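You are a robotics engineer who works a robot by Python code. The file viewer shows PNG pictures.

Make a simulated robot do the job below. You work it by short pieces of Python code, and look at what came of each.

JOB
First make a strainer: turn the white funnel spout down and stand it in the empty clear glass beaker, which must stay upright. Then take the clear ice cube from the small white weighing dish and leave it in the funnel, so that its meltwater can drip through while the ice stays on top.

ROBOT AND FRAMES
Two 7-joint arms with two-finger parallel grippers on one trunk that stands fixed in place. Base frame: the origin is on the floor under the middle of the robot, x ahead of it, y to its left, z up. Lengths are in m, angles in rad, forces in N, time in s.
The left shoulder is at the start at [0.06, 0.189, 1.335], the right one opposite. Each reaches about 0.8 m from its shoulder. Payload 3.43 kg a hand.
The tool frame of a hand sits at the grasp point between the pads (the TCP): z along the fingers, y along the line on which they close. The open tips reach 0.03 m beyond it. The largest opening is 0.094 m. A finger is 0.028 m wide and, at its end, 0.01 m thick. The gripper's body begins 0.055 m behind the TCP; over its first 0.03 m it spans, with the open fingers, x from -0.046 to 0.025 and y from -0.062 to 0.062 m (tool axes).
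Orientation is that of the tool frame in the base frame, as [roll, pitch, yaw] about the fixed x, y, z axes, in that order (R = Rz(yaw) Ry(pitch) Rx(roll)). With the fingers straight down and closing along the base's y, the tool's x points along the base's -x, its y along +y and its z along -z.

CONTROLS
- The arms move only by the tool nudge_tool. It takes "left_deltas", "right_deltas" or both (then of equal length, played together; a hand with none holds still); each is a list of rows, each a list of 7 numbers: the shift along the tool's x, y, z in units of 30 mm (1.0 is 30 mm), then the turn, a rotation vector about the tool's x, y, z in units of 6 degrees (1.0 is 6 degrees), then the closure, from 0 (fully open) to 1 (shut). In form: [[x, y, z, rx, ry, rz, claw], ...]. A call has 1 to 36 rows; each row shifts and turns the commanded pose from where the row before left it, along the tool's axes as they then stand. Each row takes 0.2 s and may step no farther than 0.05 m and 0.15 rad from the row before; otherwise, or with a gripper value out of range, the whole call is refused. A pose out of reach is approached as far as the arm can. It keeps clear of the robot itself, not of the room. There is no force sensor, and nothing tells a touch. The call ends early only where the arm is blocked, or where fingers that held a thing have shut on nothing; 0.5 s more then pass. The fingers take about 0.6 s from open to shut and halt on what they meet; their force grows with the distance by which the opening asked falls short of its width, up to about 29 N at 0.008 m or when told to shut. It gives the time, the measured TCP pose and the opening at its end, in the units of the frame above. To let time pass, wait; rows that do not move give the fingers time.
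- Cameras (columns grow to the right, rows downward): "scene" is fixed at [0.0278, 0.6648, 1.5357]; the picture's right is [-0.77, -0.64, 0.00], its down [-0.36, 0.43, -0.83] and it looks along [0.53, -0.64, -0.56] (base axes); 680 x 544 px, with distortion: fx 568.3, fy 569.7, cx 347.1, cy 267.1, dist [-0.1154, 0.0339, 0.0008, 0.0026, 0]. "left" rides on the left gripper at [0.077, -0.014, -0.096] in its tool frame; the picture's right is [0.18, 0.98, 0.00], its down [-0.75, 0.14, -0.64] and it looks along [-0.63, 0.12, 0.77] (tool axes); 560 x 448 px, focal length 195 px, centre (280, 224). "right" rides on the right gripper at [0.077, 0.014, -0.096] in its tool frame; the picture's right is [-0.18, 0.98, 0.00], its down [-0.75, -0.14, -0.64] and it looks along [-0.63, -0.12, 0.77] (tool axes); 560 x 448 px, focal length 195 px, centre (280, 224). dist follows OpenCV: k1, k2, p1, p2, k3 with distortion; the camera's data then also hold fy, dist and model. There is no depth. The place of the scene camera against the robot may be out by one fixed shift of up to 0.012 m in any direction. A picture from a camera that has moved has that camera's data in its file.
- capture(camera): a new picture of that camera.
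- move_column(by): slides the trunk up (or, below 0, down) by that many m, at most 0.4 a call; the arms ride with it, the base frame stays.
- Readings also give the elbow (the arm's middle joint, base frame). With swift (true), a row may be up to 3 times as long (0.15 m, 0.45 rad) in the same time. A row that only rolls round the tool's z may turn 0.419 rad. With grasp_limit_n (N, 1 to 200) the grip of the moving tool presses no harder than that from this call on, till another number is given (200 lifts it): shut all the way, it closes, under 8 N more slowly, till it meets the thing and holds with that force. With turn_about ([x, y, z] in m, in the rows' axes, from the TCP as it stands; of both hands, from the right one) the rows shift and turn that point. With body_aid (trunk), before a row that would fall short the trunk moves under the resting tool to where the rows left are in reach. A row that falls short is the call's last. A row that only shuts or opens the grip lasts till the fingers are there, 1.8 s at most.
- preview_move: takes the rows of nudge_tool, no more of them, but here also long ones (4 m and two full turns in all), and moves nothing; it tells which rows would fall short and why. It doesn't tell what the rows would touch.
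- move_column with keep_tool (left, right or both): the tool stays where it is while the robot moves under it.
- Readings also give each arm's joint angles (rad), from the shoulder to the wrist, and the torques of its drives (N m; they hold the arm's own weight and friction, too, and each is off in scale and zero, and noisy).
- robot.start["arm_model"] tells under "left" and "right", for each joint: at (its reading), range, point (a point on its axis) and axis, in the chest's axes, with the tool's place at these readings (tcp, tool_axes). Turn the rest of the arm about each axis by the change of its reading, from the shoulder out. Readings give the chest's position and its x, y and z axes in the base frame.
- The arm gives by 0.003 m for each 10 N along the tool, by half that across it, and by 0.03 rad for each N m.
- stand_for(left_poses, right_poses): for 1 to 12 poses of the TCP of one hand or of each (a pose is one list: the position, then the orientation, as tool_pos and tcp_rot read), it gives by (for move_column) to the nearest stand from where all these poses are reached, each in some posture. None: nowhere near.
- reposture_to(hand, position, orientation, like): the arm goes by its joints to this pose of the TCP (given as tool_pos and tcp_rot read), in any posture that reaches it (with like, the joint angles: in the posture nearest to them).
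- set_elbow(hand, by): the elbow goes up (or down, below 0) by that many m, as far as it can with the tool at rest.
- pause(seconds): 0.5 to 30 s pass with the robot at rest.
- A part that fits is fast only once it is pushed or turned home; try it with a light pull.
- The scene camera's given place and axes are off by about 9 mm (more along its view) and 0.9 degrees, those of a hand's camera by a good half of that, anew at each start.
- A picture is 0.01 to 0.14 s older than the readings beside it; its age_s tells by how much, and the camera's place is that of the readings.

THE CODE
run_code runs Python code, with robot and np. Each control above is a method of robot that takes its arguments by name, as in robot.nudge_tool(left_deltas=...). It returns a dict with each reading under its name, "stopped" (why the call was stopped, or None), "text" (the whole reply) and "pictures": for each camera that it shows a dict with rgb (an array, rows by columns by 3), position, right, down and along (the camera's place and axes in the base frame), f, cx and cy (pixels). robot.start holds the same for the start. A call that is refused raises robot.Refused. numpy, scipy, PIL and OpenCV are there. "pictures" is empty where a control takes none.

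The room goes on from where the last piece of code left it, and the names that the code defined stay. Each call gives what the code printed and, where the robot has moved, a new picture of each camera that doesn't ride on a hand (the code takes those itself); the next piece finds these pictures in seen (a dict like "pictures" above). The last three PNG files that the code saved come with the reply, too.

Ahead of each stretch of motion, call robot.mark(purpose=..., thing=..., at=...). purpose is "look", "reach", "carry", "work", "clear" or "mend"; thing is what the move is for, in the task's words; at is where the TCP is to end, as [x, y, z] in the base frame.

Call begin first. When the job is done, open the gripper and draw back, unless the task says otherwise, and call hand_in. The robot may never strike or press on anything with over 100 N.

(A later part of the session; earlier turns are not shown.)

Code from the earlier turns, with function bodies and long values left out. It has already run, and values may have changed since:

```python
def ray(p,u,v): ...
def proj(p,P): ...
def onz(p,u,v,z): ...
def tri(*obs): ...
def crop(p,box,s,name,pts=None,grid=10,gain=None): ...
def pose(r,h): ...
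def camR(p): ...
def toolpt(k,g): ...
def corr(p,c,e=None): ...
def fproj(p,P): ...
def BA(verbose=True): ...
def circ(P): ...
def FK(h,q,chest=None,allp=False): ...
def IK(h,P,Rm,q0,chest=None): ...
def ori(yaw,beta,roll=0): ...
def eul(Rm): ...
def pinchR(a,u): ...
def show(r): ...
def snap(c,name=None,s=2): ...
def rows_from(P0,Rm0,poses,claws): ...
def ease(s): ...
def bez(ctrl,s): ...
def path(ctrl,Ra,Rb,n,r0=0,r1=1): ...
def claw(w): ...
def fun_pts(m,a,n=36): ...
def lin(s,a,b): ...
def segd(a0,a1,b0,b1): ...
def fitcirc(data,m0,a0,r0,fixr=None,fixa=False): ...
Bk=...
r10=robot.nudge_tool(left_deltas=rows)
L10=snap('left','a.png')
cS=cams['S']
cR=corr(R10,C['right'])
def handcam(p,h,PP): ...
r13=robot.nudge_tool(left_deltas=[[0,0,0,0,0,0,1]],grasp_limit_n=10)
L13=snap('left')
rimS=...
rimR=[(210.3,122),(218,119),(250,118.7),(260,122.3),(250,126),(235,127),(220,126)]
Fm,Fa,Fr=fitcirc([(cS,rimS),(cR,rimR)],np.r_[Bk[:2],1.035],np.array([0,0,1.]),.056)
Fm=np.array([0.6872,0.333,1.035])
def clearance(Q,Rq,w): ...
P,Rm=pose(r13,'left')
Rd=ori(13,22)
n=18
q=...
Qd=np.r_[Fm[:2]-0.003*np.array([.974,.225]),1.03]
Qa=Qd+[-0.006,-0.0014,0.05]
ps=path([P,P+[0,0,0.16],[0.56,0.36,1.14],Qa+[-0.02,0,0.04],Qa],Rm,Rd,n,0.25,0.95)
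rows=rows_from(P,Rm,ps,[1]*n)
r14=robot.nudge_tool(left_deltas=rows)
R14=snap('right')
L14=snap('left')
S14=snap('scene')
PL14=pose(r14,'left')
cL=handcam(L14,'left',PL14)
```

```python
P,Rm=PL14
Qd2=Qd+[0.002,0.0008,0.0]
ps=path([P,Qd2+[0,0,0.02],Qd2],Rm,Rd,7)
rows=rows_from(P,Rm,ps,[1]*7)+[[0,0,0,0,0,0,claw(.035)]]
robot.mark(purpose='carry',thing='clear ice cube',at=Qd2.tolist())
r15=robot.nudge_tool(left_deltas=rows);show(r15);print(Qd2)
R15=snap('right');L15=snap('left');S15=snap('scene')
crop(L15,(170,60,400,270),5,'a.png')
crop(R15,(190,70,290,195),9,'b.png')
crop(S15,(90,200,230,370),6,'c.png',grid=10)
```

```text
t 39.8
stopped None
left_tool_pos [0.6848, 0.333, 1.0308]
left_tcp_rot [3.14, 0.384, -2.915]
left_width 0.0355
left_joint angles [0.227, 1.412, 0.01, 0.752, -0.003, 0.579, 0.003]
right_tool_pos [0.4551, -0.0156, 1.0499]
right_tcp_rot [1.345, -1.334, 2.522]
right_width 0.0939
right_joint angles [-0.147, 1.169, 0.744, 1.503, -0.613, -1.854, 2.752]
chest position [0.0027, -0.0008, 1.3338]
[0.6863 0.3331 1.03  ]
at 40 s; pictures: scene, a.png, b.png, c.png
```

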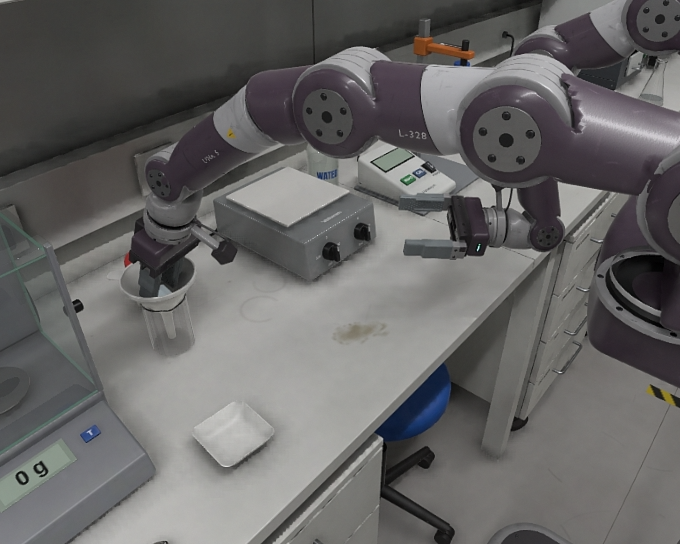

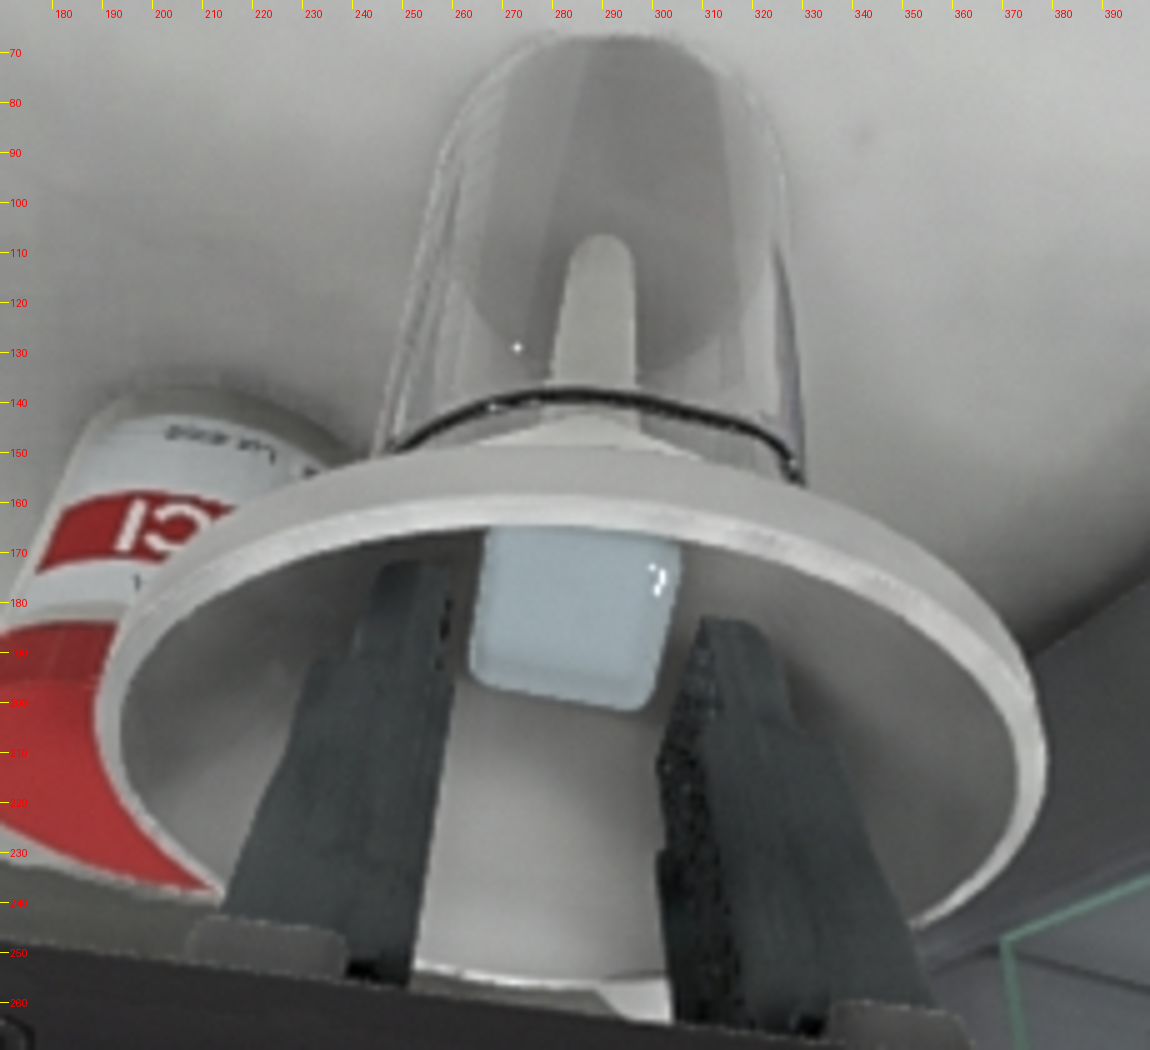

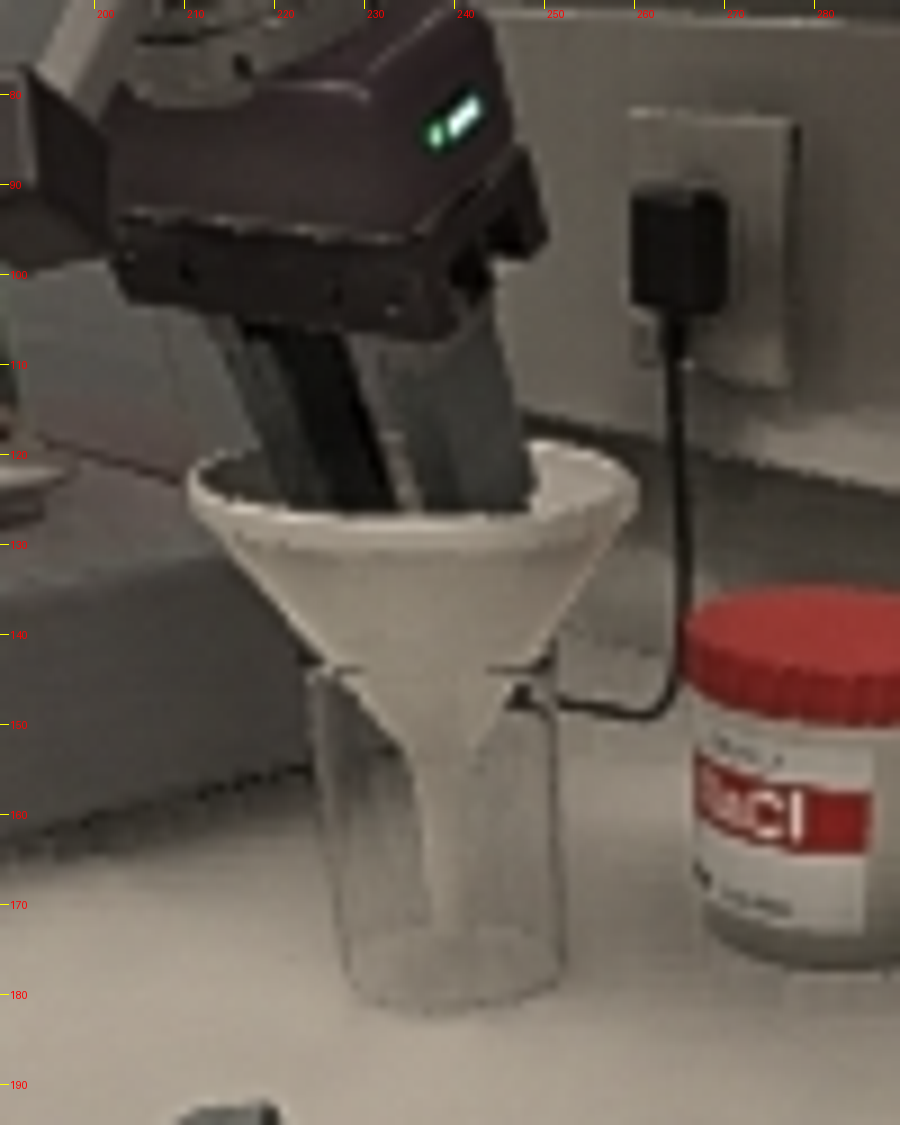

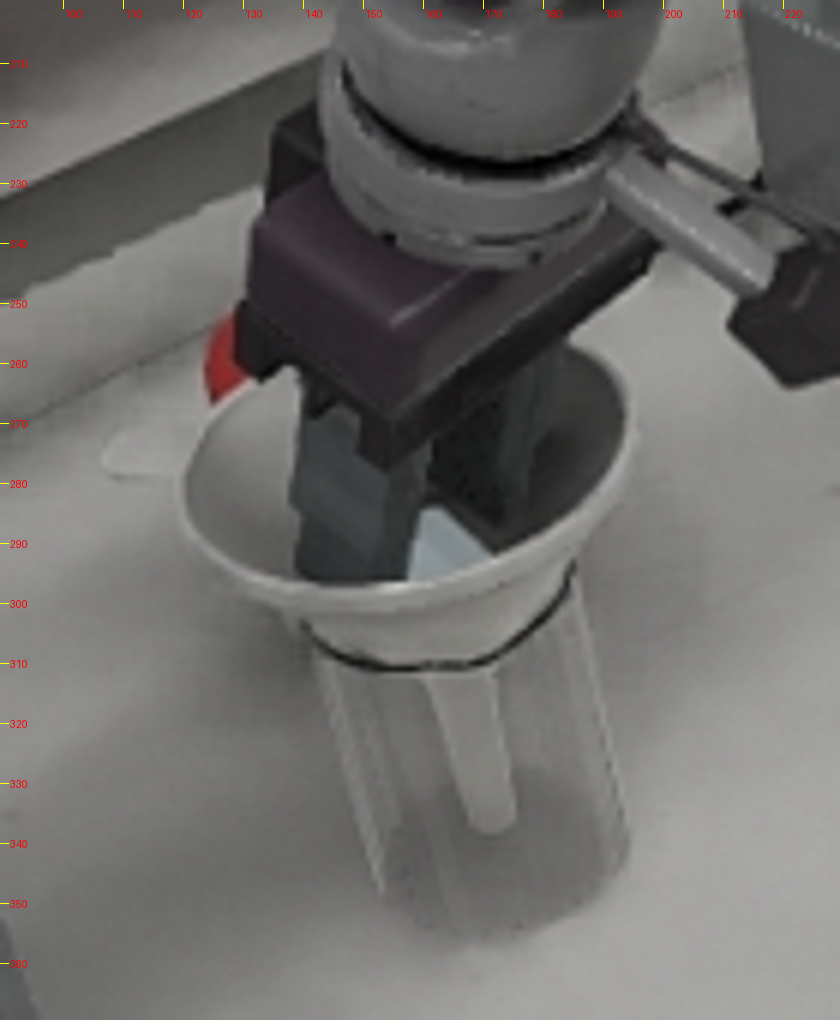

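```python
P,Rm=pose(r15,'left')
Qe=np.array([0.60,0.305,1.17])
ps=path([P,P+[-0.012,-0.003,0.11],Qe],Rm,ori(12,15),10,0.4,1)
ws=[0.0355 if Q[2]<1.10 else min(.094,.0355+(Q[2]-1.10)*1.2) for Q,_ in ps]
rows=rows_from(P,Rm,ps,[claw(w) for w in ws])
pv=robot.preview_move(left_deltas=rows);print(pv['text'])
if 'every row' in pv['text']:
    robot.mark(purpose='clear',thing='clear ice cube',at=Qe.tolist())
    r16=robot.nudge_tool(left_deltas=rows);show(r16)
    R16=snap('right');L16=snap('left','a.png');S16=snap('scene')
    crop(R16,(190,70,290,195),8,'b.png')
    crop(S16,(90,220,290,480),4,'c.png',grid=20)
```

```text
every row is in reach
t 42.2
stopped None
left_tool_pos [0.5984, 0.3045, 1.1721]
left_tcp_rot [3.139, 0.264, -2.931]
left_width 0.0935
left_joint angles [0.211, 0.796, 0.138, 1.309, -0.002, 0.634, 0.0]
right_tool_pos [0.4551, -0.0158, 1.0499]
right_tcp_rot [1.344, -1.334, 2.524]
right_width 0.0939
right_joint angles [-0.147, 1.169, 0.744, 1.501, -0.613, -1.852, 2.752]
chest position [0.0026, 0.0006, 1.3351]
at 42 s; pictures: scene, a.png, b.png, c.png
```

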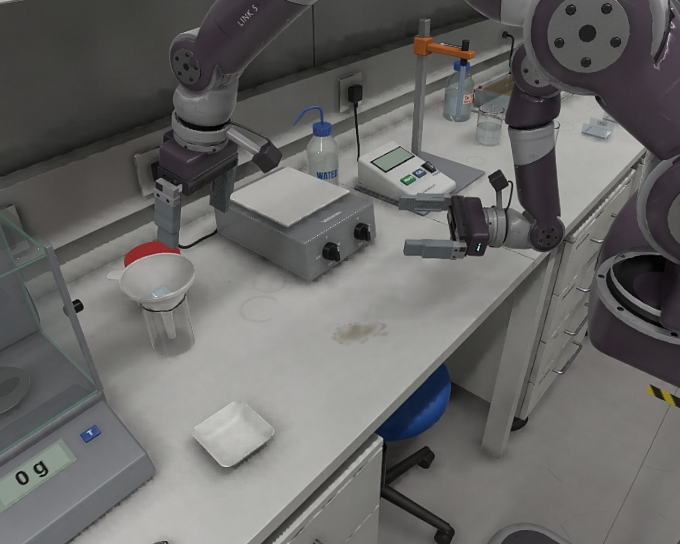

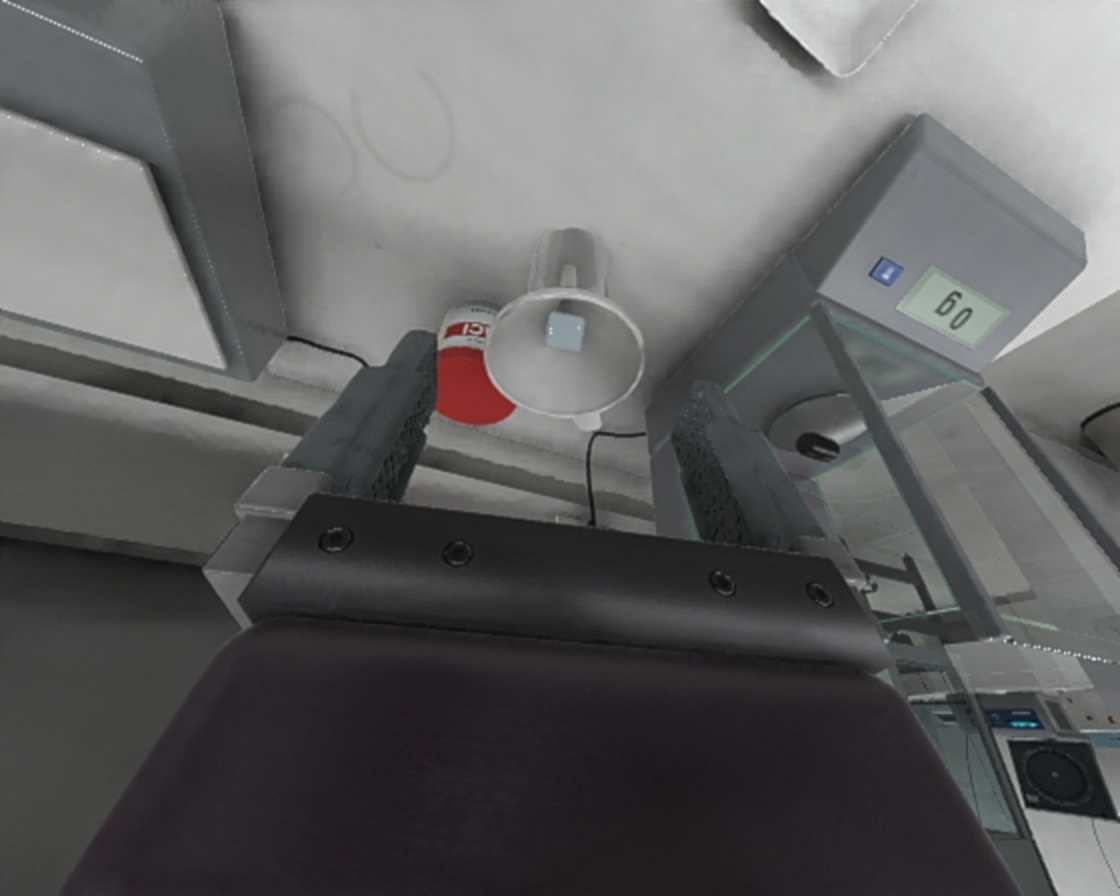

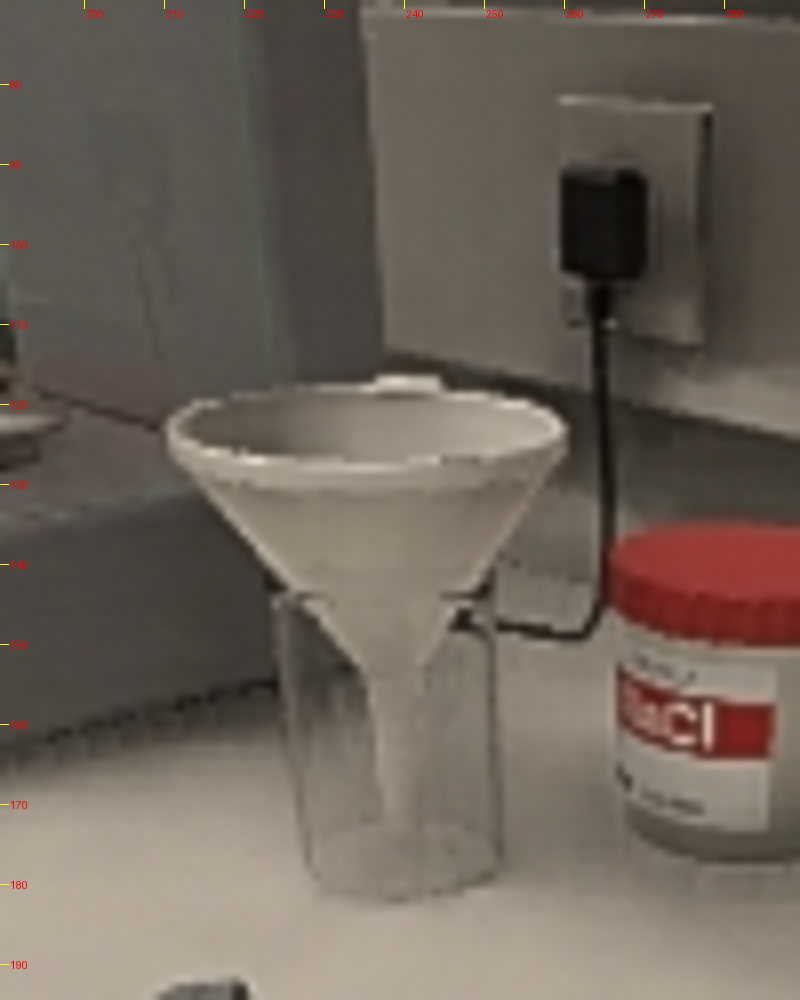

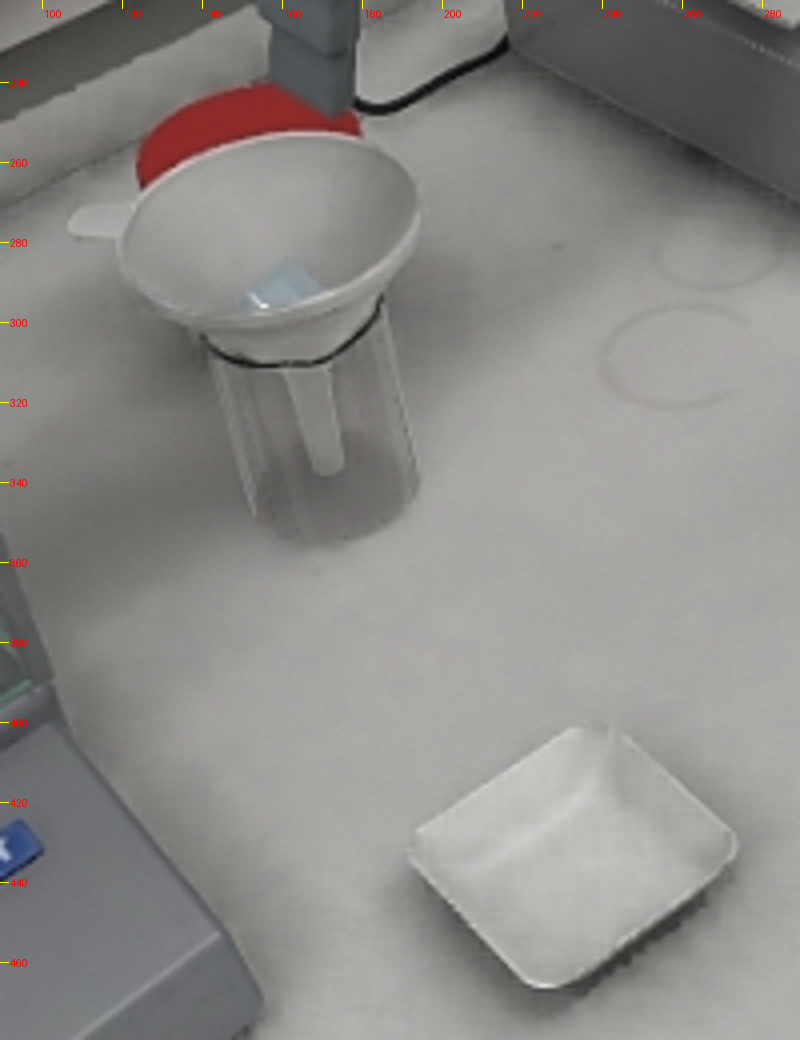

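Request:
hand_in()

```text
Handed in.
```

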